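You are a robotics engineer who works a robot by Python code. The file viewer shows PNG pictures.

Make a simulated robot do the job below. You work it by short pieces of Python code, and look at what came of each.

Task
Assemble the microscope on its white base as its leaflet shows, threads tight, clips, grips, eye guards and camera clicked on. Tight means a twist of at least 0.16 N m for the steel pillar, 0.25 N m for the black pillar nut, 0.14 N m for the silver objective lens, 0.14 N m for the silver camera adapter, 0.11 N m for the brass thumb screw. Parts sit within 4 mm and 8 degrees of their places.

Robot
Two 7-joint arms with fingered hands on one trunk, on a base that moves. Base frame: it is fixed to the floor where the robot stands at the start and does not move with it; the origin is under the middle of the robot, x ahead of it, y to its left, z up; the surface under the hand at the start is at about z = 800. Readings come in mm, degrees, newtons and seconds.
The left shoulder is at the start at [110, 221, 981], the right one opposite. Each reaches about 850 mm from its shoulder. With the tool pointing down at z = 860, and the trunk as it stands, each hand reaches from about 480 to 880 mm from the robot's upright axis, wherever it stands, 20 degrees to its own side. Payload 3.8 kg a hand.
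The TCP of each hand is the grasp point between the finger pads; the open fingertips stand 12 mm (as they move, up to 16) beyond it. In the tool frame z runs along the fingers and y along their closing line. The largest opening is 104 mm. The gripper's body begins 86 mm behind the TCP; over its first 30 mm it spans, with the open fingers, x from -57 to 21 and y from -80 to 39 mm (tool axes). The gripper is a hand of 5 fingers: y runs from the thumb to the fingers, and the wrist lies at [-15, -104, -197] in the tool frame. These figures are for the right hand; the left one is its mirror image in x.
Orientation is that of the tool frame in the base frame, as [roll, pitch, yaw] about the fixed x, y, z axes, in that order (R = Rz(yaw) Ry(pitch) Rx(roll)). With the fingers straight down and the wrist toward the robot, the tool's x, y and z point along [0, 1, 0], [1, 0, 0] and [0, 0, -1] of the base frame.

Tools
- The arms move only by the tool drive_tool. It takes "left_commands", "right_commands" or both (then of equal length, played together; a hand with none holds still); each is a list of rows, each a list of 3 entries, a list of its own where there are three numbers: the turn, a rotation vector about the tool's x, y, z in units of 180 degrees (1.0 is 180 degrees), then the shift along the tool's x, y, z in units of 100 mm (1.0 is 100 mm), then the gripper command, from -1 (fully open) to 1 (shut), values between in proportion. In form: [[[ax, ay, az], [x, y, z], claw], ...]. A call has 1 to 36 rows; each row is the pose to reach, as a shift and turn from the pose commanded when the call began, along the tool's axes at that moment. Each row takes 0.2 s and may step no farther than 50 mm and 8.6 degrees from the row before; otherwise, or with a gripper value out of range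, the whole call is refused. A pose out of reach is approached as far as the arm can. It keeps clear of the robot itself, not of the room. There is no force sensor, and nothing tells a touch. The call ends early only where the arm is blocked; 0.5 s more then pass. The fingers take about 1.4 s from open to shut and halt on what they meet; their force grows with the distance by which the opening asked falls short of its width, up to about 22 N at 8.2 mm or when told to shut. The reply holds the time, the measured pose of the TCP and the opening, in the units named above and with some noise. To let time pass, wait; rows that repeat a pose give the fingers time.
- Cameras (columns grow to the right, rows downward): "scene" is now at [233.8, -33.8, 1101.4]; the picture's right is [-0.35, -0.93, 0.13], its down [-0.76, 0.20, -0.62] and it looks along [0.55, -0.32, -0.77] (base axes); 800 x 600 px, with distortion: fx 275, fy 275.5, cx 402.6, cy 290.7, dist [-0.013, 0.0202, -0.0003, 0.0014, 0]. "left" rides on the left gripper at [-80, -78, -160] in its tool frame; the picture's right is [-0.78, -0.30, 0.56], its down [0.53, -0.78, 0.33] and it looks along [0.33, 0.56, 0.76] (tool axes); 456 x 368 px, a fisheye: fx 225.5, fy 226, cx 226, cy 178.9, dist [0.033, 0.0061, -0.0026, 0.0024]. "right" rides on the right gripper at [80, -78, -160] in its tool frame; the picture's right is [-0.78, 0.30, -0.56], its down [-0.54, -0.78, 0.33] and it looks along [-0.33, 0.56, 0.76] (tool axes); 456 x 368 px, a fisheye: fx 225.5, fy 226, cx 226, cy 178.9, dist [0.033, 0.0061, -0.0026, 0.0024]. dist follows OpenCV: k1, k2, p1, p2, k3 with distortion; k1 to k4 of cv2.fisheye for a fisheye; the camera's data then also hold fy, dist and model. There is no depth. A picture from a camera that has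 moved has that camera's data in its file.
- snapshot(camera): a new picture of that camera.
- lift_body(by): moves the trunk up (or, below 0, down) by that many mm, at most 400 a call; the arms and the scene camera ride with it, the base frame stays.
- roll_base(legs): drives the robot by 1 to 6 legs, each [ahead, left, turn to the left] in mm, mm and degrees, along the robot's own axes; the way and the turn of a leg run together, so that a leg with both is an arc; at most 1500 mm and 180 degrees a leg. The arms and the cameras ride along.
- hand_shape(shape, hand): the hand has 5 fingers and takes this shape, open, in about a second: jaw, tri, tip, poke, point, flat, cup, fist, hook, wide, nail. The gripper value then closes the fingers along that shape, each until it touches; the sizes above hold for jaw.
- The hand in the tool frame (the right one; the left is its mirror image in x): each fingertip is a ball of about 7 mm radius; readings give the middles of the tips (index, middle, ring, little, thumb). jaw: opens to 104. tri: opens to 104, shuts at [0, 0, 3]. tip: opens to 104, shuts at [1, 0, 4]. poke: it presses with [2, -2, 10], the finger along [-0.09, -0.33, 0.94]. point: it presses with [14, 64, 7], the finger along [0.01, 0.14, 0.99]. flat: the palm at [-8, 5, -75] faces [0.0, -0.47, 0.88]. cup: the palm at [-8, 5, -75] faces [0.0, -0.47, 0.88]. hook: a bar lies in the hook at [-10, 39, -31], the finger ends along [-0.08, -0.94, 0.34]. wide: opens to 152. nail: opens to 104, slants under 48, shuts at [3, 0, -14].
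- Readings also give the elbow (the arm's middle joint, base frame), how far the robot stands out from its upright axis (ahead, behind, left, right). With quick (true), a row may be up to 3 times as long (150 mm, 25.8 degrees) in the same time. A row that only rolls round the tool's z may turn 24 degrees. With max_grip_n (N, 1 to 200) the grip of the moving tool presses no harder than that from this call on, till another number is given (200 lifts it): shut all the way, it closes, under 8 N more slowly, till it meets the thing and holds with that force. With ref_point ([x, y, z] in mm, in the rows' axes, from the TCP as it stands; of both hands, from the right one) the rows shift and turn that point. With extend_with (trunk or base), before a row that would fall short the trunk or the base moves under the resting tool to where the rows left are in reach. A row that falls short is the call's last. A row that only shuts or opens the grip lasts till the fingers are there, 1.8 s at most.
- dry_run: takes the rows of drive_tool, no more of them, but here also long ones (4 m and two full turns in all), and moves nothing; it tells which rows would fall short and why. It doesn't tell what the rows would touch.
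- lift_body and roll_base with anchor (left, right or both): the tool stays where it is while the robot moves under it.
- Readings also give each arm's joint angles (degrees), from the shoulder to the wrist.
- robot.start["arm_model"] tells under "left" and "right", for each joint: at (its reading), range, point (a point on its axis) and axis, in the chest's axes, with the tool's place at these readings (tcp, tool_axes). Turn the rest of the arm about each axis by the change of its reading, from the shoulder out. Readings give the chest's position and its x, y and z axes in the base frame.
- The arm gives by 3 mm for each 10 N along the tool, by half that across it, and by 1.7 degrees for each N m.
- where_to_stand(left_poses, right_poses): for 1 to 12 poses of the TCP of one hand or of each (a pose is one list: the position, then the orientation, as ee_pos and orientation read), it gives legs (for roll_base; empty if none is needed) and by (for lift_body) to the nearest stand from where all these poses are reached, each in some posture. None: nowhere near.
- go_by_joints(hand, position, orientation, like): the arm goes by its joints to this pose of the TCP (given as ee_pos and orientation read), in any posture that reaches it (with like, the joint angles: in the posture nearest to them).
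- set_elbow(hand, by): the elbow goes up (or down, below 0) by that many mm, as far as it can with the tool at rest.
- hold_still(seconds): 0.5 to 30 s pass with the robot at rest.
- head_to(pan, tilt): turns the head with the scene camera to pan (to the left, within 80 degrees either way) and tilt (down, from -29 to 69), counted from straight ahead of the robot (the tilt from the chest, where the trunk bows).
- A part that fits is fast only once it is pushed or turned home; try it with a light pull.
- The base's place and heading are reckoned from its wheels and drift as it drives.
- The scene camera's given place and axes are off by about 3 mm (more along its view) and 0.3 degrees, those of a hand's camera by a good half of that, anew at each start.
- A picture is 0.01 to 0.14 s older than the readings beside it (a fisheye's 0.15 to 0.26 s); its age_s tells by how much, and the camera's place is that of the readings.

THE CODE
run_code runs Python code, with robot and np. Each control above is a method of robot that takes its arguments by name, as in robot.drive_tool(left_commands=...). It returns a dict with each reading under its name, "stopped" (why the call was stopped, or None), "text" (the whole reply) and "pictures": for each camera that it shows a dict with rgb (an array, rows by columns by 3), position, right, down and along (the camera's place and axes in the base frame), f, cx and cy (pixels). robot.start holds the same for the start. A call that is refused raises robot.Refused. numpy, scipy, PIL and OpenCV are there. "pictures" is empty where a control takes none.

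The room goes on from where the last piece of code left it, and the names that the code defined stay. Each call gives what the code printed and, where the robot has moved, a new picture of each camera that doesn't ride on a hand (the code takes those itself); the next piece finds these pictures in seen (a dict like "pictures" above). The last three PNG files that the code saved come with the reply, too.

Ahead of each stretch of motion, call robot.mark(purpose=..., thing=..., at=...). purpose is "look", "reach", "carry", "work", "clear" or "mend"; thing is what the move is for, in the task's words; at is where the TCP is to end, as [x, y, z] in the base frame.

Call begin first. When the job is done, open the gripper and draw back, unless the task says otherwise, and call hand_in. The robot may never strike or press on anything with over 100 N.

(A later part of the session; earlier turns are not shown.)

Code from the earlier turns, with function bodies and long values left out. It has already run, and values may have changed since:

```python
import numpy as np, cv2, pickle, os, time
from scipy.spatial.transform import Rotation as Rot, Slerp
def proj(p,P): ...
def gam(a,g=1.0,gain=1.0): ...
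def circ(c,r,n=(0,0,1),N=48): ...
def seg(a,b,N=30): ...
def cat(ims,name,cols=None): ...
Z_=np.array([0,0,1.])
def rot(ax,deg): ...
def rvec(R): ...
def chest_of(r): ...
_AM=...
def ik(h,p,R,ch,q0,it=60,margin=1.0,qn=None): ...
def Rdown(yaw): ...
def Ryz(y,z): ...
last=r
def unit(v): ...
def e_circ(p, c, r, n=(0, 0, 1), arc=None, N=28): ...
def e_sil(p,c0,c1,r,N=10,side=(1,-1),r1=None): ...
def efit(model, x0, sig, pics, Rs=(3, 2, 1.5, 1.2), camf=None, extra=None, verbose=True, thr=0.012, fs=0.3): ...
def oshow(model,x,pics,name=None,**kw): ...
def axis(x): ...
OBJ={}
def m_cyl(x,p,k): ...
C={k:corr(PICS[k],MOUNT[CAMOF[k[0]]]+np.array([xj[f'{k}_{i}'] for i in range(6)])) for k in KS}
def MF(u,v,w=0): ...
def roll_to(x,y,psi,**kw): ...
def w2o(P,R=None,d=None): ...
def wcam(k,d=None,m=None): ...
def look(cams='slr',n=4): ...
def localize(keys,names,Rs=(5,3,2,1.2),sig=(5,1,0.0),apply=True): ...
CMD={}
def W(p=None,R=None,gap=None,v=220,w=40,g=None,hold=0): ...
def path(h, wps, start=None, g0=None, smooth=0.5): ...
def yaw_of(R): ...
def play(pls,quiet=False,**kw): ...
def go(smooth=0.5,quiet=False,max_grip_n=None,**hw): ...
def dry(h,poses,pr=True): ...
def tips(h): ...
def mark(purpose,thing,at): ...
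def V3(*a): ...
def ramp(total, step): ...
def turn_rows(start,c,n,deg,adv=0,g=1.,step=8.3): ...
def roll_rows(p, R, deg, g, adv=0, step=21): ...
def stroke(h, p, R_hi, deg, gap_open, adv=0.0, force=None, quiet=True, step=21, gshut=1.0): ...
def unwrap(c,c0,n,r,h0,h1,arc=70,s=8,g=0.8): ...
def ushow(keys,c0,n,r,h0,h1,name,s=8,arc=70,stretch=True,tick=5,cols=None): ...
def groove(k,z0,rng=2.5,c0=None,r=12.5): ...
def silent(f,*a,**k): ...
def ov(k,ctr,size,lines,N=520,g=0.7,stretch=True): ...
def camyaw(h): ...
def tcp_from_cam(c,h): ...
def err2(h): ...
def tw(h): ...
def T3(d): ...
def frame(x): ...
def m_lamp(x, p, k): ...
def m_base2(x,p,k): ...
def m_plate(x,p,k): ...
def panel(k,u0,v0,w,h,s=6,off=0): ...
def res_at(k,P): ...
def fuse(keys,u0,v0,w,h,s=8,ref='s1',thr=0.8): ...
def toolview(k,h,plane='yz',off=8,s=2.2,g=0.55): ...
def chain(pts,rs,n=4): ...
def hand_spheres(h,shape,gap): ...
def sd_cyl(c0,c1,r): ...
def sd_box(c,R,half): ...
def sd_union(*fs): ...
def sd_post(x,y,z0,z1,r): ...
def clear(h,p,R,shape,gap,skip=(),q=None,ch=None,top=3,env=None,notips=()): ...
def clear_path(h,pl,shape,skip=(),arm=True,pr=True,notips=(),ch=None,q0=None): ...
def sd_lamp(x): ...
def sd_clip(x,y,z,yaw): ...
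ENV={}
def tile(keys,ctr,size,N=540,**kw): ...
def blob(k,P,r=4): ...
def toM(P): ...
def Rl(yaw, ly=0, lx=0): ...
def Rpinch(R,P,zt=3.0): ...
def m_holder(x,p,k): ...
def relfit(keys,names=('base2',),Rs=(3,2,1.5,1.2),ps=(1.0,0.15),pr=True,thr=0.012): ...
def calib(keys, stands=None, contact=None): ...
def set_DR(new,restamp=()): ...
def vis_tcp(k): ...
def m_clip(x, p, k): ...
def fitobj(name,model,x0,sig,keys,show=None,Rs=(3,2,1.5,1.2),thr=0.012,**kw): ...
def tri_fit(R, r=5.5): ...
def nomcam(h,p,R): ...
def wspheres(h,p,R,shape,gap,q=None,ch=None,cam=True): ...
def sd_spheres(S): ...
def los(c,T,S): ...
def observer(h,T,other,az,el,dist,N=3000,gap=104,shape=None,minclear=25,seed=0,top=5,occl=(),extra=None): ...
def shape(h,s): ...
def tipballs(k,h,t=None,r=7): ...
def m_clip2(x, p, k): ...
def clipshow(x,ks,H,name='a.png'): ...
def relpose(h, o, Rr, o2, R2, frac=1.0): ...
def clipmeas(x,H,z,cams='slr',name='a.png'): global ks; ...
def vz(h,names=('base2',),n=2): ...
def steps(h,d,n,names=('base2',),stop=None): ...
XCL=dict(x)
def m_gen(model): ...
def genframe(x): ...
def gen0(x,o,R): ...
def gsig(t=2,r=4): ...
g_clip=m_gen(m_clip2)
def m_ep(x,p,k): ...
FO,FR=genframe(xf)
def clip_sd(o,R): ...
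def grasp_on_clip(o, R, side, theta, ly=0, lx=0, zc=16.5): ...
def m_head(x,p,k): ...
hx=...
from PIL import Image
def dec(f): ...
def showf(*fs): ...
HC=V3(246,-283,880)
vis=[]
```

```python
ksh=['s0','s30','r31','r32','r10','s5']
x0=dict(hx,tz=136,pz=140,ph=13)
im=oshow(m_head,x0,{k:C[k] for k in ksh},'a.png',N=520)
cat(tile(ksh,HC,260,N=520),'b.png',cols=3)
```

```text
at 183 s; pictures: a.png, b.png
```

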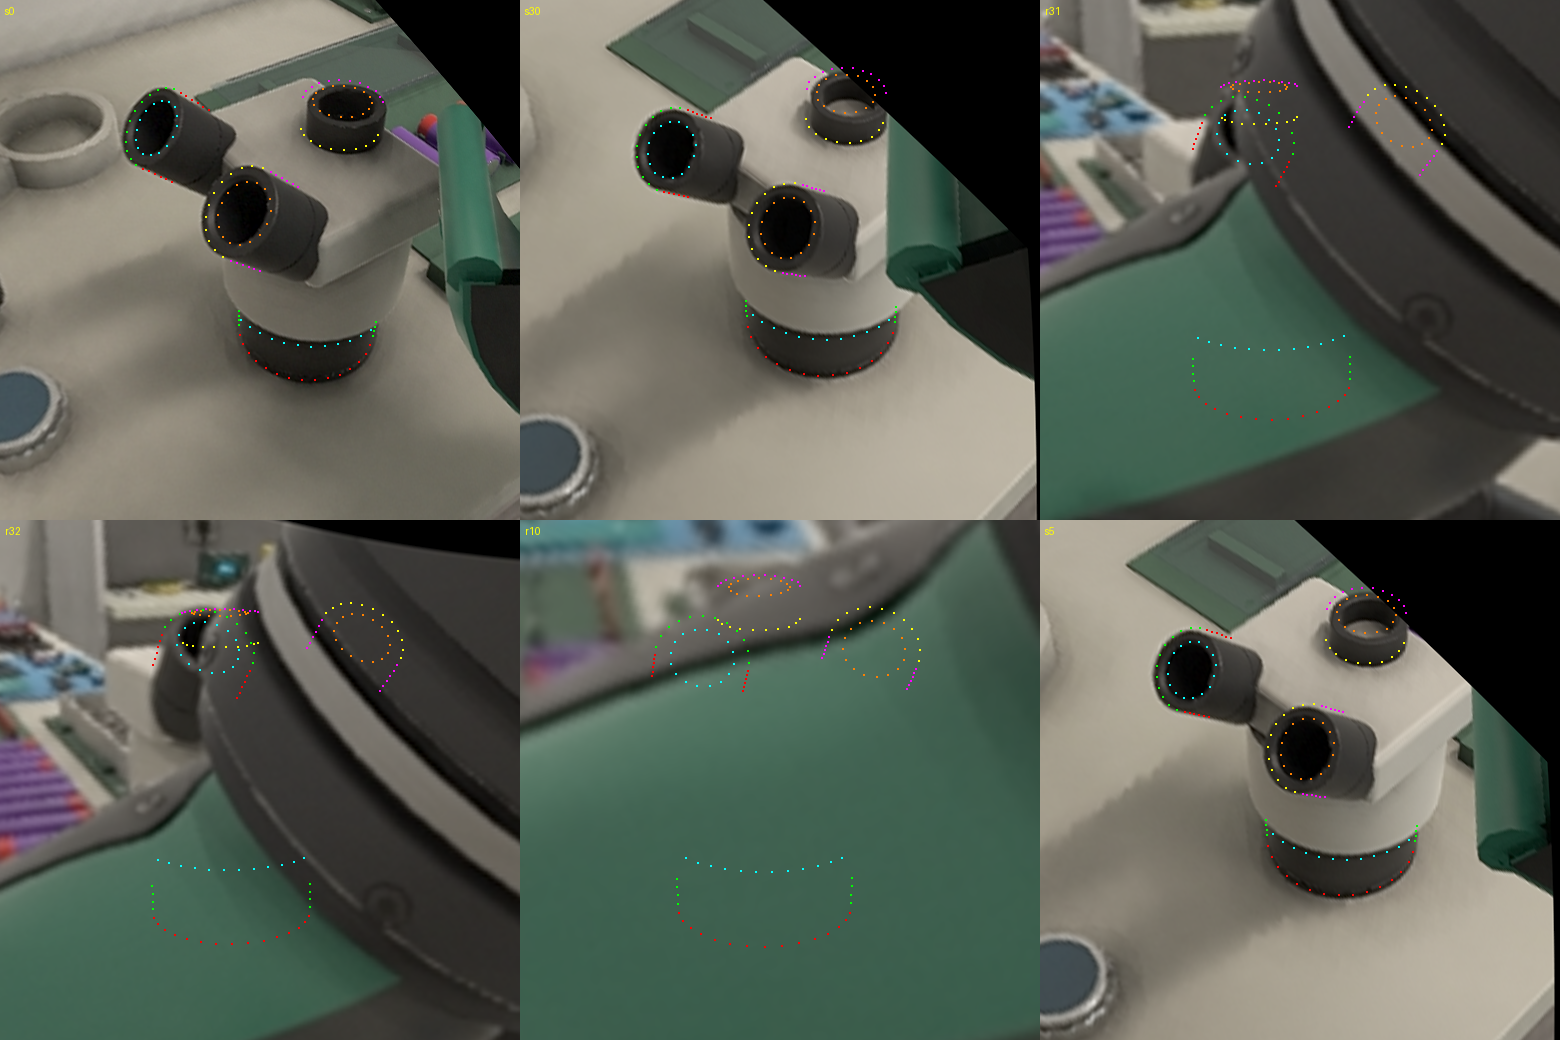

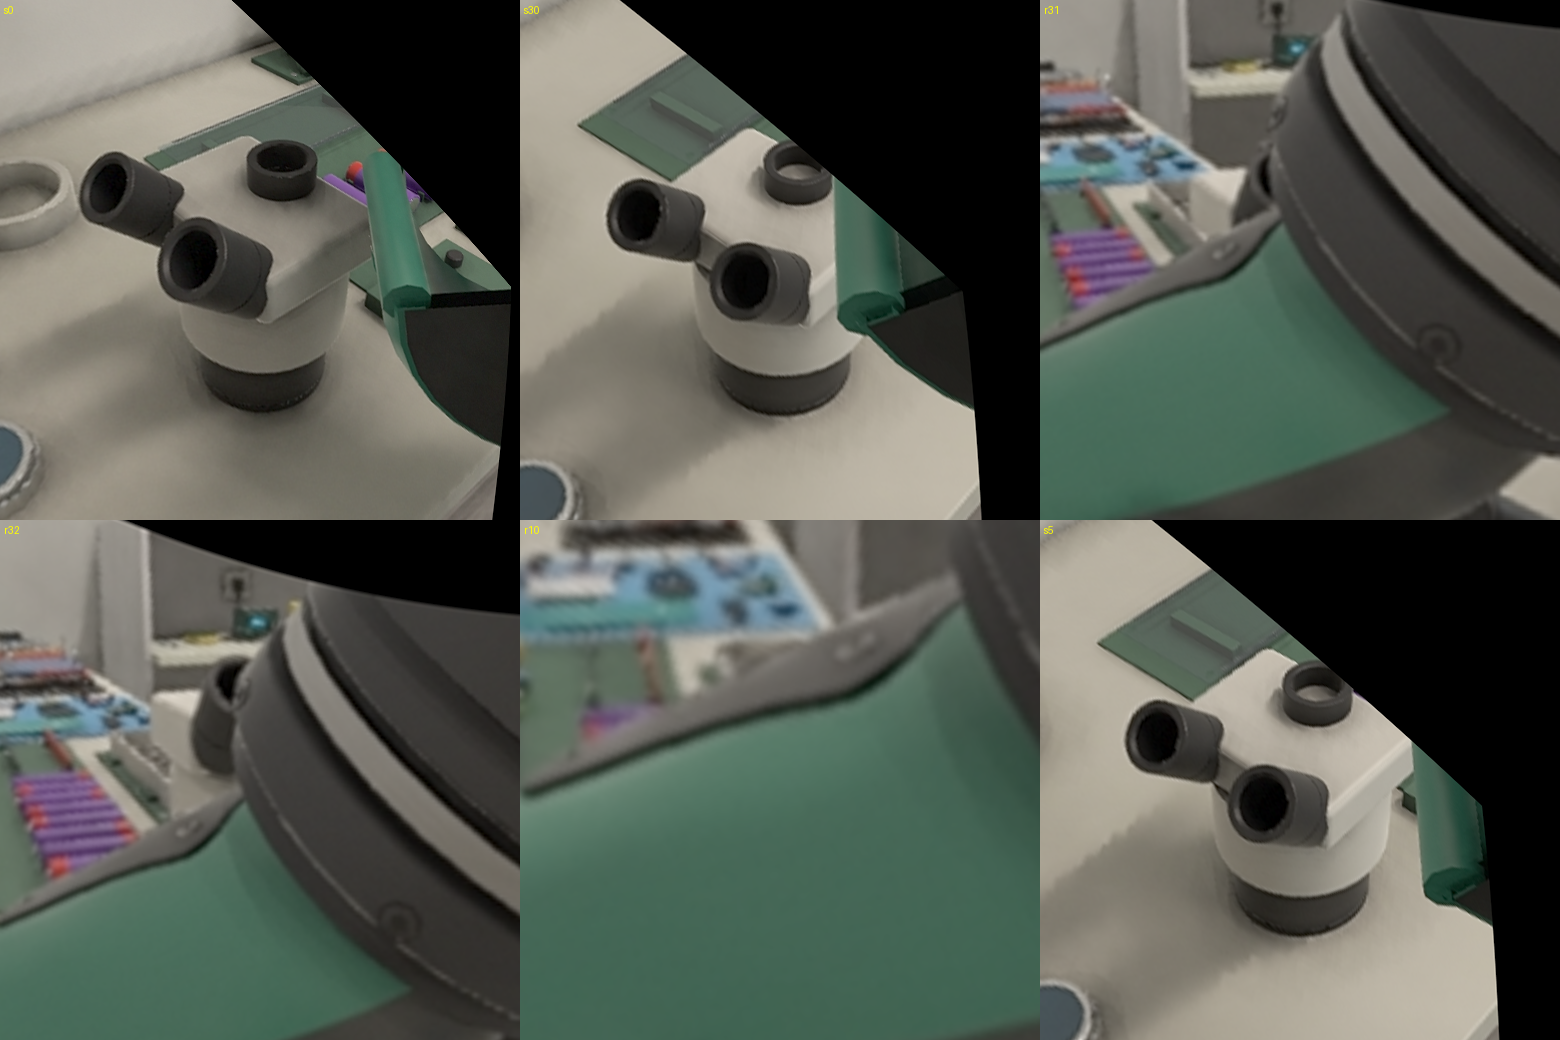

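```python
x0=dict(hx,tz=136,pz=138,ph=14,pr=16,nh=40,ports30=0)
sg=dict(x=3,y=3,yaw=3,nr=2,nh=4,tu=3,tv=2,tz=3,tr=1.5,ti=1,pu=3,pz=3,ph=2,pr=1.5,pi=1.5)
hx=efit(m_head,x0,sg,{k:C[k] for k in ('s0','s5','s30')},Rs=(4,3,2,1.2))
OBJ['head']=(m_head,hx,sg,('s0','s5','s30'))
def sd_head(o,Rr,x=None):
    x=x or hx
    F=lambda u,v,w=0:o+Rr@V3(u,v,w)
    d=Rr@V3(0.7071,0,0.7071)
    return sd_union(sd_cyl(F(0,0,0),F(0,0,40),38),sd_cyl(F(0,0,38),F(0,0,100),46),sd_box(F(-1,0,110),Rr,V3(40,51,14)),
        sd_cyl(F(x['tu'],x['tv'],x['tz']),F(x['tu'],x['tv'],x['tz'])-d*45,17.5),sd_cyl(F(x['tu'],-x['tv'],x['tz']),F(x['tu'],-x['tv'],x['tz'])-d*45,17.5),
        sd_cyl(F(x['pu'],0,120),F(x['pu'],0,x['pz']),17))
ENV['head']=sd_head(*frame(hx))
# pin pinch
pin=-FR[:,2]   # up along the pin
PC=FO-pin*2.8  # ball centres' plane on the pin
print(PC,pin)
ch=chest_of(last); q0=np.array(last['right_joint angles'])
env=dict(ENV)
for yaw in range(-140,141,10):
    best=None
    for ly in (-20,-10,0,10,20):
        R0=Rdown(yaw); y=unit(R0[:,1]-pin*(R0[:,1]@pin)); z=unit(R0[:,2]-y*(R0[:,2]@y)); R=Ryz(y,z)@rot([0,1,0],-ly)
        p=PC-R@V3(0.7,0,3.6)
        q,e=ik('right',*w2o(p,R),ch,q0,it=120,margin=2)
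        cl=clear('right',p,R,'tip',16,q=q,top=3)
        cl=[c for c in cl if c[1]!='desk']
        if e<1 and (best is None or cl[0][0]>best[0][0][0]): best=(cl,ly,q.round())
    print(yaw,best)
```

```text
x=245.13±0.07 y=-282.05±0.15 yaw=43.09±0.06 nr=38.08±0.10 nh=43.58±0.22 tu=63.93±0.11 tv=31.99±0.06 tz=138.97±0.14 tr=16.88±0.03 ti=11.90±0.06 pu=-12.22±0.14 pz=138.17±0.14 ph=12.87±0.18 pr=17.09±0.10 pi=12.18±0.08
   {'s0': (146, 153, 0.19), 's5': (135, 153, 0.38), 's30': (113, 115, 0.16)}
[ 457.76 -268.4   820.74] [-0.07  0.22  0.97]
-140 ([(5.5, 'ep2', 'tipI'), (30.5, 'arm', 'index')], 20, array([  92.,   61., -108.,   95.,   94., -113.,  163.]))
-130 ([(8.0, 'ep2', 'tipI'), (25.7, 'arm', 'index')], 20, array([  96.,   58., -114.,   97.,   90., -113.,  158.]))
-120 ([(10.5, 'ep2', 'tipI'), (20.0, 'leaflet', 'cam')], 20, array([  98.,   56., -118.,  101.,   86., -113.,  154.]))
-110 ([(11.4, 'leaflet', 'cam'), (11.6, 'ep2', 'ring')], 20, array([ 100.,   55., -121.,  105.,   80., -113.,  150.]))
-100 ([(10.9, 'ep2', 'tipT'), (20.4, 'arm', 'index')], 20, array([ 101.,   55., -123.,  110.,   73., -113.,  146.]))
-90 ([(8.1, 'ep2', 'tipT'), (19.3, 'lamp2', 'wrist')], 20, array([ 101.,   56., -125.,  115.,   65., -112.,  142.]))
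-80 ([(5.2, 'ep2', 'tipT'), (8.3, 'lamp2', 'wrist')], 20, array([ 101.,   58., -126.,  121.,   56., -112.,  136.]))
-70 ([(2.4, 'ep2', 'tipT'), (4.9, 'lamp2', 'wrist')], 20, array([ 102.,   60., -128.,  127.,   47., -110.,  130.]))
-60 ([(-0.4, 'ep2', 'tipT'), (7.5, 'lamp1', 'cam'), (10.7, 'lamp2', 'wrist')], 20, array([ 104.,   64., -132.,  132.,   37., -107.,  122.]))
-50 ([(-4.0, 'ep2', 'tipT'), (13.5, 'lamp1', 'cam')], 20, array([ 108.,   69., -138.,  136.,   27., -101.,  115.]))
-40 ([(-7.9, 'ep2', 'tipT'), (27.2, 'arm', 'index')], 20, array([ 112.,   76., -144.,  140.,   18.,  -94.,  105.]))
-30 ([(-12.9, 'ep2', 'thumb'), (29.0, 'arm', 'index')], 20, array([ 113.,   86., -145.,  142.,    9.,  -85.,   91.]))
-20 ([(-13.3, 'ep2', 'tipT'), (3.7, 'head', 'wrist')], -10, array([  96.,  116., -124.,  137.,   24.,  -30.,   68.]))
-10 ([(-11.7, 'ep2', 'thumb'), (9.9, 'arm', 'little')], -20, array([ 52., 111., -87., 127.,  66.,  -2.,  39.]))
0 ([(-6.8, 'ep2', 'thumb'), (1.6, 'arm', 'little')], -20, array([  77.,  110., -104.,  122.,  114.,  -19.,  -18.]))
10 ([(-5.4, 'arm', 'little'), (-2.6, 'ep2', 'tipT')], -20, array([  93.,  108., -114.,  117.,  117.,  -32.,  -27.]))
20 ([(-5.0, 'ep2', 'thumb'), (1.2, 'arm', 'little')], 0, array([  99.,  109., -117.,  128.,   80.,  -34.,  -11.]))
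30 ([(-0.7, 'ep2', 'thumb'), (1.6, 'arm', 'little')], 0, array([ 103.,  107., -119.,  124.,   90.,  -40.,  -26.]))
40 ([(3.2, 'ep2', 'thumb'), (5.9, 'arm', 'little')], 0, array([ 107.,  104., -121.,  121.,   96.,  -46.,  -38.]))
50 ([(7.0, 'ep2', 'thumb'), (10.2, 'arm', 'little')], 0, array([ 111.,  101., -124.,  118.,  100.,  -51.,  -48.]))
60 ([(10.4, 'ep2', 'tipT'), (14.0, 'arm', 'little')], 0, array([ 113.,   98., -125.,  116.,  103.,  -55.,  -57.]))
70 ([(13.1, 'ep2', 'tipI'), (13.4, 'arm', 'little')], -10, array([ 108.,   87., -121.,  106.,  115.,  -65.,  -65.]))
80 ([(10.6, 'ep2', 'tipI'), (17.6, 'arm', 'little')], -20, array([  99.,   78., -114.,   96.,  120.,  -76.,  -69.]))
90 None
100 None
110 None
120 None
130 None
140 None
at 183 s; pictures: none, as the robot has not moved
```

```python
AM=robot.start['arm_model']
LIM={h:np.array([j['range'] for j in (AM[h]['joints'] if isinstance(AM[h],dict) and 'joints' in AM[h] else AM[h])]) for h in ('left','right')} if False else None
print({k:(v if k!='joints' else None) for k,v in AM['left'].items()} if isinstance(AM['left'],dict) else AM['left'])
showf(ik)
```

```text
{'at': [134.13, 55.74, -54.68, 106.21, 89.15, -115.17, 47.91], 'range': [[-66.0, 170.0], [-23.0, 147.0], [-147.0, 147.0], [2.0, 144.0], [-164.0, 164.0], [-115.0, 115.0], [-172.0, 172.0]], 'point': [[39.6, 152.1, 0.2], [39.6, 221.1, 0.2], [75.0, 293.5, 34.5], [159.9, 448.8, 140.8], [168.4, 398.0, 236.9], [160.6, 248.2, 402.0], [207.1, 248.2, 372.6]], 'axis': [[0.0, -1.0, 0.0], [-0.6966, 0.0, 0.7175], [-0.4039, -0.8265, -0.3921], [0.9112, -0.3255, -0.2525], [0.0349, 0.6717, -0.74], [-0.3969, -0.6702, -0.6271], [-0.845, -0.0001, 0.5348]], 'slides': [False, False, False, False, False, False, False], 'tcp': [328.0, 233.2, 254.3], 'tool_axes': [[0.0, 1.0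, 0.0001], [0.9356, 0.0, 0.3529], [0.3529, 0.0001, -0.9356]]}
ik (h, p, R, ch, q0, it=60, margin=1.0, qn=None) :: m=_AM[h]; lo=(m['rng'][(:,0)]+margin); hi=(m['rng'][(:,1)]-margin); q=np.clip(np.array(q0,float),lo,hi); @190; k=next(range(it)); t=fk(h,q,ch,True)#0; Rt=#1; P=#2; AX=#3; e=np.r_[(((p-t)/200),rvec((R@Rt.T)))]; if_false(np.abs(e).max()<0.0003)>410; range(it); >1140; @410; J=np.vstack([(np.cross(AX,(t-P)).T/200),AX.T]); w=np.ones(7); @610; rep=next(range(3)); Jw=(J*w); dq=(w*(Jw.T@np.linalg.solve(((Jw@Jw.T)+(0.001*np.eye(6))),e))); bad=((q<=(lo+1e-06)&dq<0)|(q>=(hi-1e-06)&dq>0)); if_true(bad.any())>898; range(3); >916; @898; w[bad]=0; >610; @912; @916; dq=np.degrees(dq); s=min(1,(15/max(np.abs(dq).max(),1e-09))); q=np.clip((q+(dq*s)),lo,hi); >190; @1136; @1140; return (q,((np.linalg.norm(e[:3])*200)+np.degrees(np.linalg.norm(e[3:]))))
at 183 s; pictures: none, as the robot has not moved
```

```python
def qmargin(h,q):
    r=_AM[h]['rng']; return float(np.minimum(q-r[:,0],r[:,1]-q).min())
def slerp_path(a,b,n):
    rv=rvec(b[1]@a[1].T)
    return [(a[0]+(b[0]-a[0])*t,Rot.from_rotvec(rv*t).as_matrix()@a[1]) for t in np.linspace(0,1,n+1)[1:]]
def ang(R1,R2): return float(np.degrees(np.linalg.norm(rvec(R1@R2.T))))
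def track(h,q,poses,ch=None,margin=1):
    ch=ch or chest_of(last); emax=0
    for p,R in [x[:2] for x in poses]:
        q,e=ik(h,*w2o(p,R),ch,q,it=40,margin=margin); emax=max(emax,e)
    return q,emax
HL=MF(61.2,28.05)
print(HL)
Rins=np.array([[np.cos(np.radians(133.4)),np.sin(np.radians(133.4)),0],[-np.sin(np.radians(133.4)),np.cos(np.radians(133.4)),0],[0,0,1]]).T
oins=HL+V3(0,0,-10.2)
qL=np.array(last['left_joint angles'])
for th in (-50,-60,-70,-80,50,60,70,80):
  for ly in (0,10):
    p,R,g=grasp_on_clip(oins,Rins,-1,th,ly=ly,zc=19.5)
    q,e=track('left',qL,slerp_path(CMD['left'],(p,R),8))
    print(th,ly,round(yaw_of(R)),round(e,1),q.round(),clear('left',p,R,'tri',g,q=q,skip=('base','plate','desk')))
```

```text
[719.82  90.45 821.77]
-50 0 3 0.0 [ 28. -17. -18.  92. -28. -84.  26.] [(26.6, 'pillar', 'palm'), (28.2, 'clipR', 'thumb'), (75.3, 'adapter', 'middle')]
-50 10 3 0.1 [ 25. -14. -16.  97. -17. -81.  28.] [(31.4, 'clipR', 'thumb'), (35.4, 'pillar', 'tipI'), (72.2, 'adapter', 'middle')]
-60 0 13 0.1 [ 28. -22. -16.  89. -37. -85.  34.] [(25.2, 'clipR', 'thumb'), (29.6, 'pillar', 'palm'), (74.9, 'adapter', 'middle')]
-60 10 13 0.1 [ 24. -22. -13.  96. -30. -80.  34.] [(27.9, 'clipR', 'thumb'), (37.2, 'pillar', 'tipI'), (73.3, 'adapter', 'middle')]
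-70 0 23 0.1 [ 31. -22. -18.  86. -41. -90.  45.] [(23.0, 'clipR', 'thumb'), (30.9, 'pillar', 'palm'), (76.1, 'adapter', 'middle')]
-70 10 23 0.1 [ 25. -22. -16.  94. -37. -83.  46.] [(24.9, 'clipR', 'thumb'), (38.9, 'pillar', 'tipI'), (76.0, 'adapter', 'middle')]
-80 0 33 0.0 [ 34. -22. -20.  81. -43. -94.  56.] [(21.7, 'clipR', 'thumb'), (30.3, 'pillar', 'palm'), (78.9, 'adapter', 'middle')]
-80 10 33 0.1 [ 27. -22. -18.  90. -42. -87.  57.] [(22.7, 'clipR', 'thumb'), (33.6, 'pillar', 'cam'), (80.3, 'adapter', 'middle')]
50 0 -97 0.0 [ 71.  24. -67.  66.  94. -68. -57.] [(4.9, 'pillar', 'middle'), (22.1, 'clipR', 'index'), (84.4, 'adapter', 'little')]
50 10 -97 0.1 [ 75.  17. -68.  50. 101. -77. -61.] [(0.7, 'pillar', 'middle'), (24.1, 'clipR', 'index'), (76.2, 'adapter', 'little')]
60 0 -107 0.1 [ 75.  21. -71.  59. 101. -73. -70.] [(7.5, 'pillar', 'ring'), (20.8, 'clipR', 'index'), (88.2, 'adapter', 'little')]
60 10 -107 0.1 [ 79.  10. -72.  38. 106. -83. -74.] [(3.7, 'pillar', 'middle'), (22.3, 'clipR', 'index'), (81.3, 'adapter', 'little')]
70 0 -117 0.1 [ 78.  16. -75.  50. 106. -79. -82.] [(3.1, 'pillar', 'palm'), (20.6, 'clipR', 'index'), (92.0, 'leaflet', 'little')]
70 10 -117 0.1 [ 83.  -2. -76.  15. 109. -91. -92.] [(-0.8, 'pillar', 'ring'), (21.6, 'clipR', 'index'), (83.0, 'leaflet', 'little')]
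80 0 -127 0.1 [ 80.  10. -75.  39. 108. -86. -95.] [(-3.9, 'pillar', 'little'), (21.5, 'clipR', 'index'), (90.7, 'adapter', 'thumb')]
80 10 -127 15.9 [  85.   -7.  -78.    8.  108.  -97. -101.] [(-5.9, 'pillar', 'ring'), (21.8, 'clipR', 'index'), (83.0, 'leaflet', 'little')]
at 183 s; pictures: none, as the robot has not moved
```

```python
def pinpose(yaw,ly,FO=FO,FR=FR,d=2.8):
    pin=-FR[:,2]; PC=FO-pin*d
    R0=Rdown(yaw); y=unit(R0[:,1]-pin*(R0[:,1]@pin)); z=unit(R0[:,2]-y*(R0[:,2]@y)); R=Ryz(y,z)@rot([0,1,0],-ly)
    return PC-R@V3(0.7,0,3.6),R
rng=np.random.default_rng(0)
qR0=np.array(last['right_joint angles'])
res=[]
for yaw,ly in ((-100,20),(60,0)):
    pp,Rp=pinpose(yaw,ly)
    qp,e=track('right',qR0,slerp_path(CMD['right'],(pp,Rp),10)); print(yaw,qp.round(),e)
    pI,RI,_=grasp_on_clip(oins,Rins,-1,-58,zc=19.5)
    cand=[]
    for i in range(6000):
        Rh=Rot.random(random_state=rng).as_matrix()
        if Rh[2,2]<-0.5 or Rh[2,2]>0.5: continue
        oh=V3(rng.uniform(560,700),rng.uniform(0,200),rng.uniform(900,1000))
        Q=Rh@FR.T; pR=oh+Q@(pp-FO); RR=Q@Rp
        for th in (-55,-75,60):
            pL,RL,g=grasp_on_clip(oh,Rh,-1,th,zc=19.5) if False else (None,None,None)
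        Q2=Rh@Rins.T; pL=oh+Q2@(pI-oins); RL=Q2@RI
        c=ang(RR,Rp)+ang(RL,CMD['left'][1])+ang(RL,RI)
        cand.append((c,oh,Rh,pR,RR,pL,RL))
    cand.sort(key=lambda t:t[0]); n=0
    for c,oh,Rh,pR,RR,pL,RL in cand[:400]:
        q1,e1=ik('right',*w2o(pR,RR),ch,qp,it=80,margin=6)
        if e1>0.5: continue
        q2,e2=ik('left',*w2o(pL,RL),ch,qL,it=80,margin=6)
        if e2>0.5: continue
        c1=clear('right',pR,RR,'tip',4,q=q1,top=1)[0]
        env=dict(ENV,other=sd_spheres(wspheres('right',pR,RR,'tip',4,q=q1)))
        c2=clear('left',pL,RL,'tri',20,q=q2,top=2,env=env,notips=('other',))
        if c1[0]<20 or c2[0][0]<4 or c2[1][0]<20: continue
        res.append((yaw,c,oh,Rh,q1,q2)); n+=1
        print(len(res)-1,round(c),'angR',round(ang(RR,Rp)),oh.round(),'up',Rh[:,2].round(2),'leaf',Rh[:,0].round(2),q1.round(),q2.round(),c1,c2)
        if n>=6: break
```

```text
-100 [  99.   56. -120.  110.   72. -114.  146.] 0.08620885615202123
60 [ 115.   98. -127.  116.  103.  -56.  -57.] 0.048158971865526756
0 252 angR 105 [572.   3. 995.] up [-0.98  0.22  0.01] leaf [ 0.21  0.96 -0.15] [ 104.   20. -119.   55.  155. -108.   39.] [-17.  -2. -40. 117.   7.  27. -57.] (46.8, 'pillar', 'cam') [(19.9, 'other', 'index'), (57.3, 'desk', 'cam')]
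1 261 angR 113 [600. 101. 990.] up [-0.85  0.51  0.13] leaf [0.52 0.81 0.27] [ 85.  25. -94.  62. 158. -86.  41.] [  5.  55. -36. 134.  50.  16. -62.] (31.0, 'pillar', 'cam') [(19.9, 'other', 'index'), (79.5, 'desk', 'cam')]
2 264 angR 77 [567.  76. 907.] up [-0.93  0.16 -0.34] leaf [-0.    0.9   0.43] [  95.   19. -115.   61.  157.  -83.    2.] [ -9.  22. -39. 106.   7.  45. -80.] (25.5, 'pillar', 'cam') [(19.9, 'other', 'index'), (34.9, 'desk', 'thumb')]
3 272 angR 117 [576.  15. 996.] up [-0.92  0.39 -0.02] leaf [ 0.36  0.83 -0.42] [ 107.   22. -119.   61.  152. -104.   59.] [ -6.  11. -44. 116.  30.  37. -52.] (42.5, 'pillar', 'cam') [(19.9, 'other', 'index'), (64.5, 'desk', 'arm')]
4 285 angR 98 [586.  94. 995.] up [-0.8   0.58 -0.13] leaf [0.45 0.73 0.51] [ 90.  37. -98.  81. 158. -67.  27.] [ 35.  65. -69. 127.  46.  36. -70.] (55.1, 'pillar', 'palm') [(19.9, 'other', 'index'), (30.2, 'desk', 'cam')]
5 298 angR 129 [662. 188. 992.] up [-0.71  0.7  -0.09] leaf [ 0.67  0.64 -0.38] [ 102.    2. -113.   42.  158.  -87.   78.] [ 44.  64. -78. 108.  59.  69. -18.] (25.2, 'pillar', 'wrist') [(19.9, 'other', 'index'), (31.9, 'desk', 'wrist')]
at 183 s; pictures: none, as the robot has not moved
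```

```python
def hd(a,e=0): 
    a,e=np.radians([a,e]); return V3(np.cos(e)*np.cos(a),np.cos(e)*np.sin(a),np.sin(e))
def frame_zx(z,x):
    z=unit(z); x=unit(x-z*(x@z)); return np.array([x,np.cross(z,x),z]).T
res=[]
pI,RI,gI=grasp_on_clip(oins,Rins,-1,-58,zc=19.5)
for yaw,ly in ((-100,20),(-105,12)):
    pp,Rp=pinpose(yaw,ly)
    qp,e=track('right',qR0,slerp_path(CMD['right'],(pp,Rp),10)); print(yaw,qp.round(),e)
    out=[]
    for i in range(500):
        up=hd(rng.uniform(30,140),rng.uniform(-45,30)); Rh=frame_zx(up,rot(up,rng.uniform(-180,180))@(-Z_))
        oh=V3(rng.uniform(540,680),rng.uniform(20,220),rng.uniform(900,1020))
        Q=Rh@FR.T; pR=oh+Q@(pp-FO); RR=Q@Rp
        Q2=Rh@Rins.T; pL=oh+Q2@(pI-oins); RL=Q2@RI
        c=ang(RR,Rp)+ang(RL,CMD['left'][1])+ang(RL,RI)
        c1=clear('right',pR,RR,'tip',4,top=1)[0]; c2=clear('left',pL,RL,'tri',20,top=1)[0]
        if min(c1[0],c2[0])<25: continue
        q1,e1=track('right',qp,slerp_path((pp,Rp),(pR,RR),6),margin=4)
        if e1>3: continue
        q2,e2=track('left',qL,slerp_path(CMD['left'],(pL,RL),5),margin=4)
        if e2>3: continue
        out.append((c,oh,Rh,q1,q2,ang(RR,Rp),c1,c2))
    out.sort(key=lambda t:t[0])
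    for c,oh,Rh,q1,q2,a,c1,c2 in out[:7]:
        res.append((yaw,ly,oh,Rh))
        print(len(res)-1,round(c),'angR',round(a),oh.round(),'up',Rh[:,2].round(2),'leaf',Rh[:,0].round(2),q1.round(),q2.round(),c1,c2)
```

```text
-100 [  99.   56. -120.  110.   72. -114.  146.] 0.08620885615202123
0 324 angR 121 [636. 160. 960.] up [0.56 0.73 0.4 ] leaf [-0.74  0.66 -0.16] [ 45.  39. -66. 122.   7. -37. 167.] [ 41.  32. -16.  99.  80. -96.  66.] (73.3, 'plate', 'little') (116.5, 'base', 'little')
1 327 angR 110 [ 663.  197. 1018.] up [0.75 0.61 0.25] leaf [-0.61  0.79 -0.09] [ 53.  22. -62. 120.  13. -69. 168.] [  62.   34.  -28.   73.   98. -106.   56.] (106.5, 'pillar', 'index') (142.0, 'wall', 'wrist')
2 328 angR 155 [653.  60. 982.] up [-0.14  0.86  0.49] leaf [-0.6   0.33 -0.73] [ 53.  50. -70.  97.  11.  28. 136.] [ 11.  -4. -12. 130.  18. -72.  55.] (35.6, 'pillar', 'ring') (67.0, 'pillar', 'tipI')
3 330 angR 104 [625. 169. 982.] up [0.79 0.61 0.1 ] leaf [-0.34  0.56 -0.76] [ 75.  19. -95. 123.  -9. -98. 168.] [ 55.  46. -50.  76. 142. -78.   4.] (123.4, 'plate', 'little') (110.7, 'base', 'little')
4 332 angR 117 [647. 113. 936.] up [0.59 0.79 0.13] leaf [-0.34  0.39 -0.85] [ 70.  40. -99. 123. -28. -68. 168.] [ 48.  45. -52.  82. 146. -55. -10.] (75.0, 'clipR', 'little') (68.6, 'plate', 'little')
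5 332 angR 98 [647. 201. 945.] up [0.75 0.67 0.02] leaf [-0.59  0.67 -0.44] [ 66.  20. -83. 117.   8. -81. 168.] [ 52.  44. -43.  69. 128. -85.  27.] (86.1, 'plate', 'little') (73.6, 'base', 'little')
6 338 angR 98 [642.  62. 991.] up [ 0.77  0.63 -0.05] leaf [-0.44  0.47 -0.77] [  92.   41. -102.  134.    8.  -85.  168.] [ 56.  30. -50.  68. 139. -71.   9.] (71.3, 'pillar', 'index') (25.3, 'pillar', 'middle')
-105 [  96.   59. -116.  114.   68. -114.  153.] 0.0521416875051732
7 322 angR 126 [615. 113. 931.] up [0.44 0.78 0.45] leaf [-0.77  0.58 -0.26] [ 29.  46. -56. 119.  -1. -14. 167.] [ 29.  24. -13. 112.  64. -90.  69.] (30.5, 'lamp1', 'wrist') (89.0, 'base', 'little')
8 334 angR 139 [638. 215. 993.] up [0.04 0.93 0.37] leaf [-0.74  0.28 -0.61] [ 62.  36. -80. 107.  -5.  -7. 168.] [  3.  49.   8. 129.  76. -55.  70.] (103.3, 'plate', 'palm') (152.1, 'base', 'little')
9 334 angR 124 [662. 122. 960.] up [0.61 0.65 0.46] leaf [-0.78  0.6   0.17] [ 43.  43. -61. 114.  33. -18. 167.] [  56.   19.  -23.   83.   68. -111.   78.] (58.9, 'lamp1', 'wrist') (94.1, 'pillar', 'tipI')
10 335 angR 115 [618. 114. 960.] up [0.5  0.82 0.27] leaf [-0.82  0.55 -0.16] [ 55.  53. -72. 126.  24. -28. 167.] [ 33.  27. -14. 106.  77. -91.  77.] (76.7, 'base', 'little') (105.5, 'plate', 'middle')
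11 336 angR 95 [591. 145. 957.] up [0.83 0.56 0.01] leaf [-0.55  0.82 -0.15] [ 34.  24. -58. 134.   1. -85. 168.] [ 48.  34. -33.  80. 110. -96.  53.] (94.2, 'base', 'little') (80.2, 'base', 'little')
12 342 angR 110 [622.  53. 982.] up [0.38 0.92 0.05] leaf [-0.81  0.36 -0.47] [ 90.  65. -99. 129.  33. -25. 153.] [ 29.  35. -26. 110.  87. -54.  70.] (81.0, 'pillar', 'index') (72.3, 'pillar', 'index')
13 344 angR 115 [624.  87. 981.] up [0.28 0.95 0.13] leaf [-0.87  0.31 -0.39] [ 88.  59. -98. 123.  48. -17. 142.] [ 22.  32. -15. 117.  75. -64.  80.] (73.4, 'pillar', 'index') (96.4, 'pillar', 'index')
at 183 s; pictures: none, as the robot has not moved
```

```python
pp,Rp=pinpose(-100,17)
p0,R0=CMD['right']
pre=pp+V3(0,0,62)
for mid in ([V3(655,30,915),V3(560,-170,945)],[V3(650,10,900),V3(585,-150,935)]):
    wps=[W(p0+V3(-2,-1,28),v=90)]+[W(mid[0],v=200),W(mid[1],R=Rot.from_rotvec(0.7*rvec(Rp@R0.T)).as_matrix()@R0,v=250),W(pre,Rp,v=200)]
    pl=path('right',wps)
    clear_path('right',pl,'tri',skip=('clipR','base','plate'))
print(clear('right',pre,Rp,'tip',104,top=5), clear('right',pp,Rp,'tip',14,top=5))
dry('right',[x[:2] for x in pl]+[(pp+V3(0,0,30),Rp),(pp,Rp)])
```

```text
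right clear [(26.0, 'desk', 'tipM', 0), (27.7, 'pillar', 'palm', 0), (30.6, 'ep2', 'tipT', 13), (41.0, 'arm', 'tipI', 13), (51.7, 'lamp2', 'tipT', 10)] ik 0.0 rows 14
right clear [(25.8, 'desk', 'tipM', 0), (25.8, 'pillar', 'cam', 5), (30.6, 'ep2', 'tipT', 13), (41.0, 'arm', 'tipI', 13), (50.3, 'lamp2', 'tipT', 10)] ik 0.0 rows 14
[(39.3, 'lamp2', 'thumb'), (46.8, 'ep2', 'tipT'), (48.4, 'arm', 'tipI'), (54.8, 'holder', 'tipT'), (64.9, 'desk', 'tipT')] [(10.2, 'ep2', 'ring'), (12.0, 'desk', 'tipT'), (22.9, 'arm', 'index'), (29.9, 'lamp2', 'wrist'), (32.9, 'holder', 'thumb')]
right dry: every row is in reach
at 183 s; pictures: scene
```

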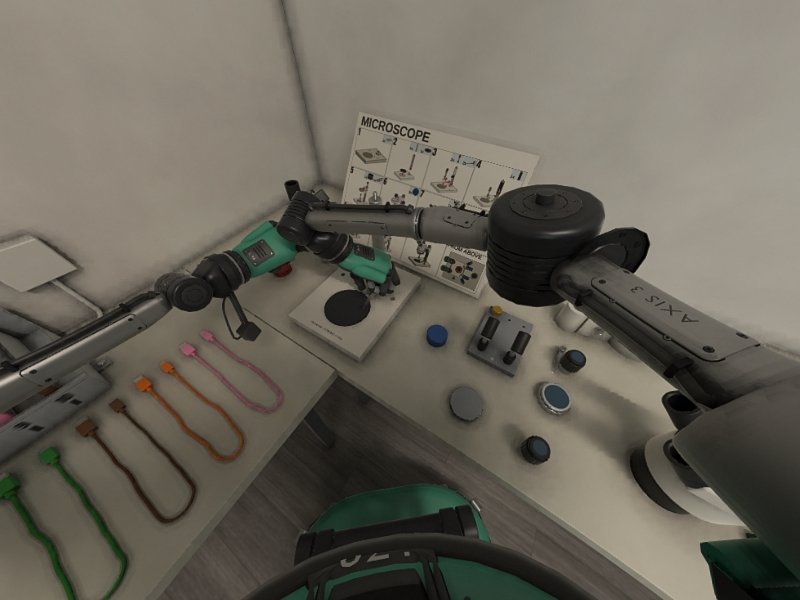

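```python
mark('mend','stage clip',pp)
mid=[V3(655,30,915),V3(560,-170,945)]
wps=[W(p0+V3(-1,0,28),v=70)]+[W(mid[0],v=200),W(mid[1],R=Rot.from_rotvec(0.7*rvec(Rp@R0.T)).as_matrix()@R0,v=230),W(pre,Rp,v=180)]
ok=go(right=wps)
if ok:
    shape('right','tip')
    ks=look('sr',4); print(ks)
    cat(tile(ks,FO-V3(0,0,8),130,N=700),'a.png')
    print(tips('right'))
```

```text
r t 186.9 p [ 457.25 -266.69  884.71] z [-0.323, -0.131, -0.937] yaw -101.1 err [-1.03  1.07 -1.6 ] [ 0.08 -0.07  0.1 ] gap 19.0 q [126, 53, -140, 118, 83, -109, 148] elb [324, -331, 1223]
['s57', 'r57']
[[  0.4  57.    2.9]
 [ -8.2  -2.5 -43.9]
 [-24.6  -7.7 -54.5]
 [-35.9  -8.  -62.1]
 [ -0.2 -57.6   1.5]]
at 188 s; pictures: scene, a.png
```

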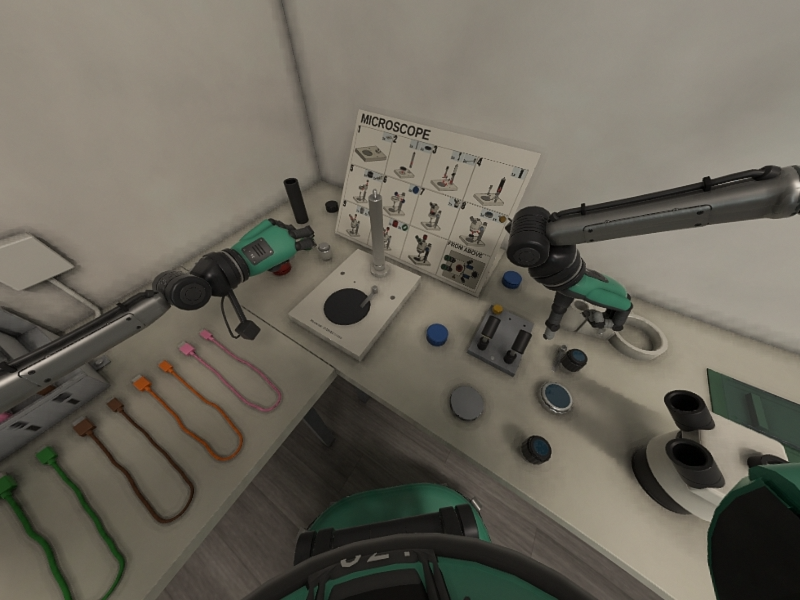

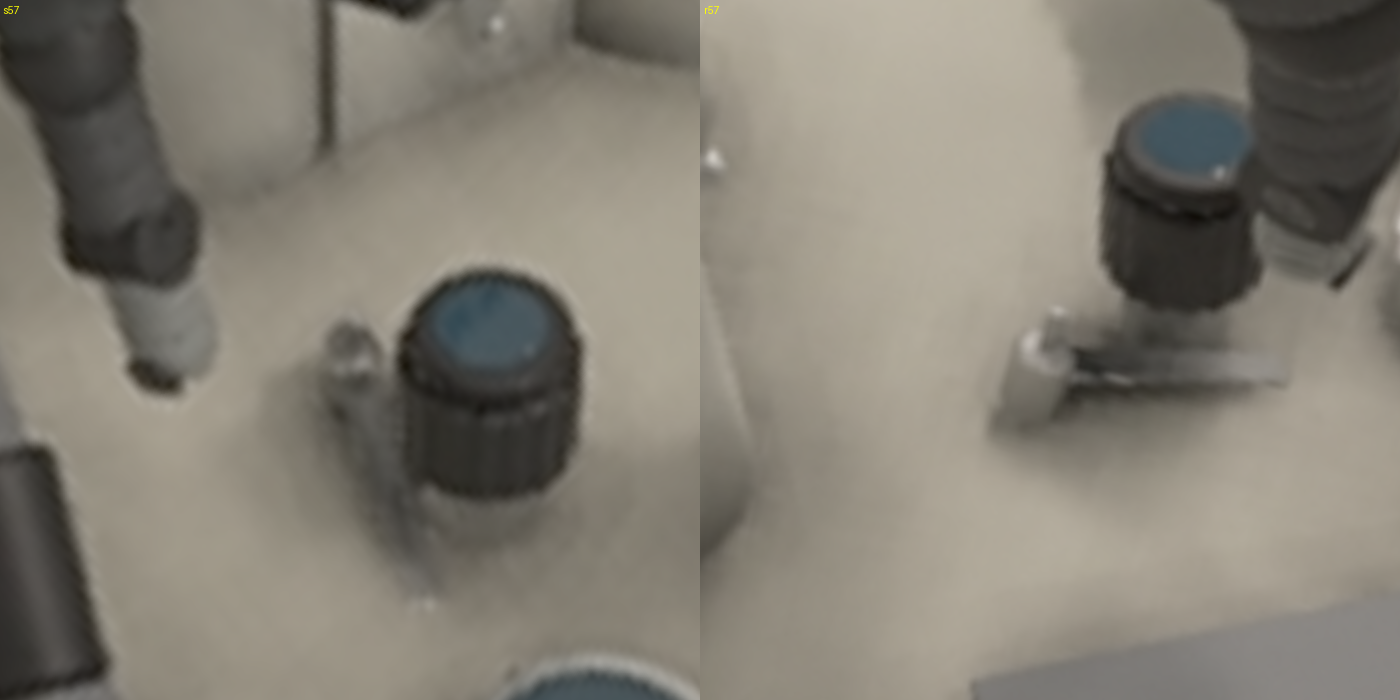

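```python
def full(k,name='a.png',s=3,g=0.7):
    a=np.uint8(np.clip(gam(C[k]['rgb'],g),0,255)); im=Image.fromarray(a).resize((a.shape[1]*s,a.shape[0]*s),Image.LANCZOS)
    if name: im.save(name)
    return im
full('r57','b.png',3)
relfit(['s57'],names=('base2','holder','ep2','lamp1','lamp2','blue1'))
relfit(['r57'],names=('holder','ep2','lamp1','lamp2'))
print(vis_tcp('r57')[0]-CMD['right'][0])
def clip_lines(o,R,h=14.5):
    n=R[:,2];F=lambda u,v,w:o+R@V3(u,v,w)
    return [np.vstack([circ(o,1.7,n,10),circ(o+n*10.2,1.7,n,10)]),circ(o+n*10.2,5.5,n,24),circ(o+n*(10.2+h),5.5,n,24),np.vstack([seg(F(5,4,14.7),F(52,4,13.9),20),seg(F(5,-4,14.7),F(52,-4,13.9),20)])]
cat([ov(k,FO+V3(-8,10,-8),80,clip_lines(FO,FR),N=700) for k in ('s57','r57')],'a.png')
```

```text
s57 [ 0.47  0.66 -0.06  0.06 -0.05 -0.01] n 348 / 385 med 0.1
r57 [-1.07 -1.72  0.11  0.03 -0.07  0.02] n 106 / 239 med 0.2
[-0.71  0.17 -1.17]
at 188 s; pictures: b.png, a.png
```

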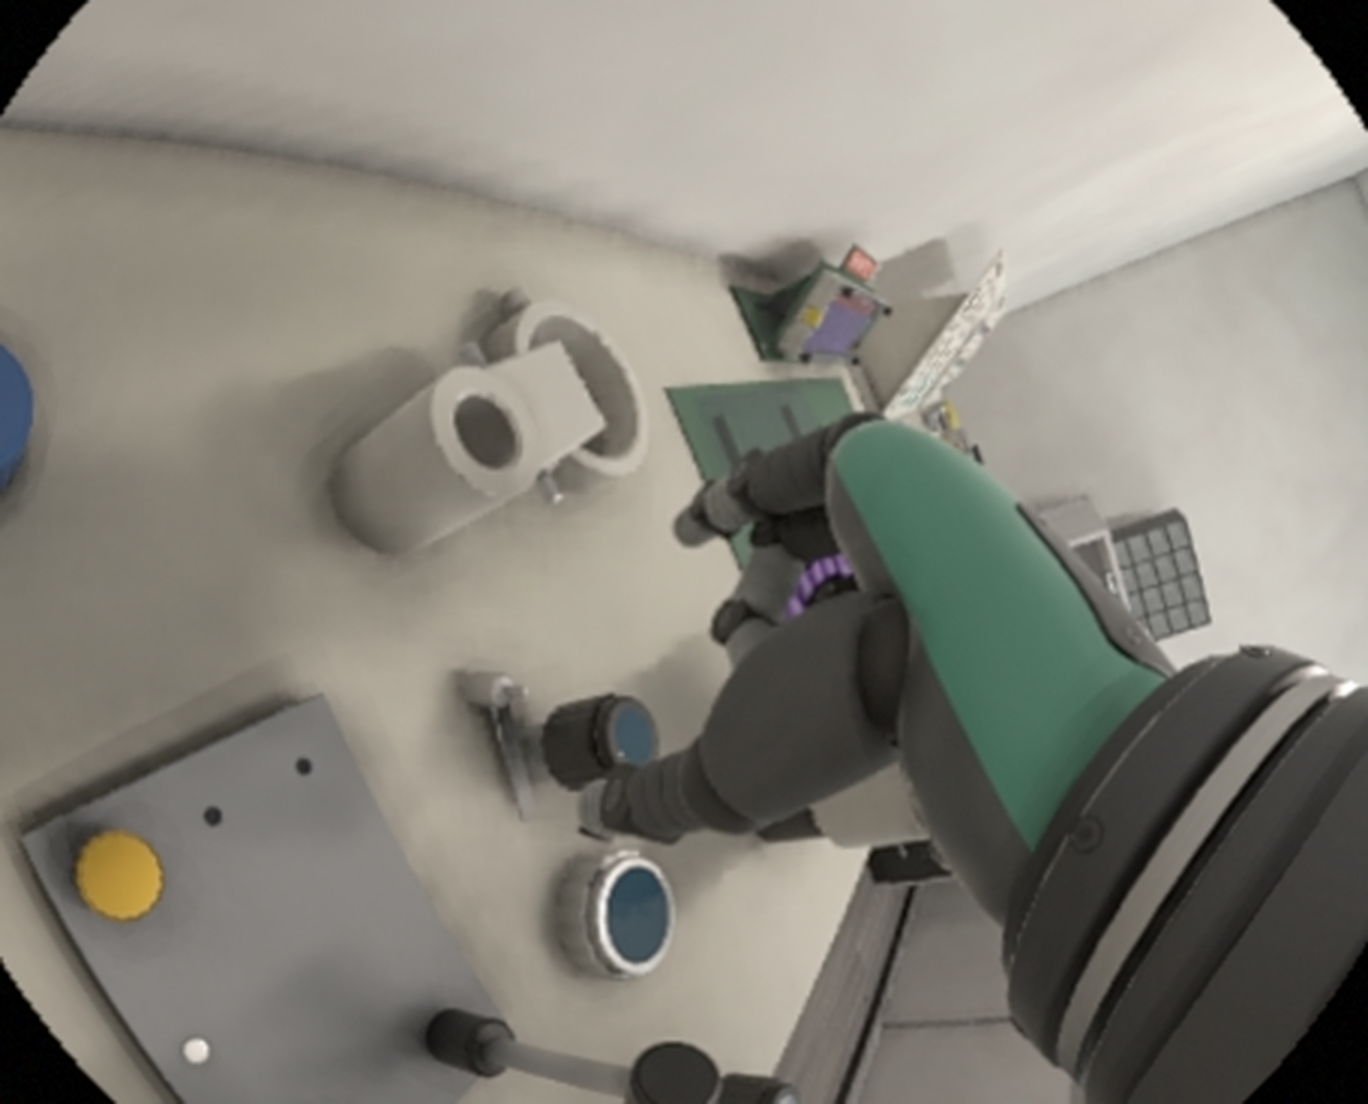

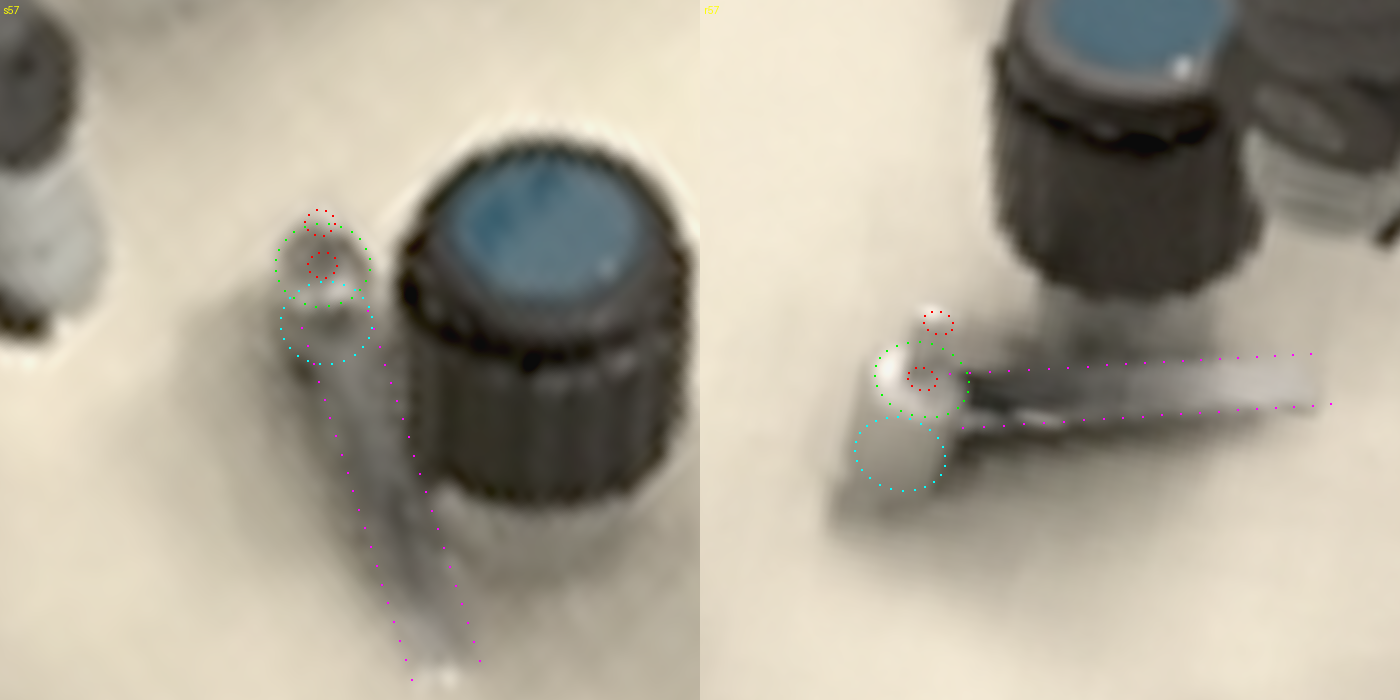

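```python
t=pp+V3(0.6,0,1.2)
pl=path('right',[W(t+V3(0,0,45),Rp,gap=30,v=60),W(t+V3(0,0,14),gap=13,v=70)])
clear_path('right',pl,'tip')
play({'right':pl})
ks=look('sr',8); print(ks, tips('right')[[0,4]])
relfit([ks[0]],names=('base2','holder','ep2','lamp1','lamp2','blue1'))
relfit([ks[1]],names=('holder','ep2','lamp1','lamp2'))
print(vis_tcp(ks[1])[0]-CMD['right'][0])
cat([ov(k,FO+V3(0,0,-3),45,L,N=520) for L in ([],clip_lines(FO,FR)) for k in ('r57',ks[1],ks[0])],'a.png',cols=3)
```

```text
right clear [(11.0, 'ep2', 'tipT', 9), (27.3, 'desk', 'tipT', 9), (28.0, 'arm', 'index', 9), (40.3, 'lamp2', 'thumb', 0), (42.9, 'holder', 'thumb', 9)] ik 0.0 rows 10
r t 190.3 p [ 458.25 -266.88  840.81] z [-0.323, -0.131, -0.937] yaw -101.1 err [-0.63  0.87  1.3 ] [ 0.08 -0.07  0.1 ] gap 11.4 q [118, 50, -140, 115, 80, -104, 150] elb [341, -325, 1205]
['s58', 'r58'] [[  1.7  10.6   3.6]
 [  0.  -13.5   3.1]]
s58 [ 0.55  0.22 -0.06  0.02 -0.06 -0.  ] n 343 / 385 med 0.1
r58 [-1.32 -1.34 -0.02 -0.1  -0.11  0.11] n 70 / 239 med 0.18
[-0.22 -1.19 -0.19]
at 190 s; pictures: scene, a.png
```

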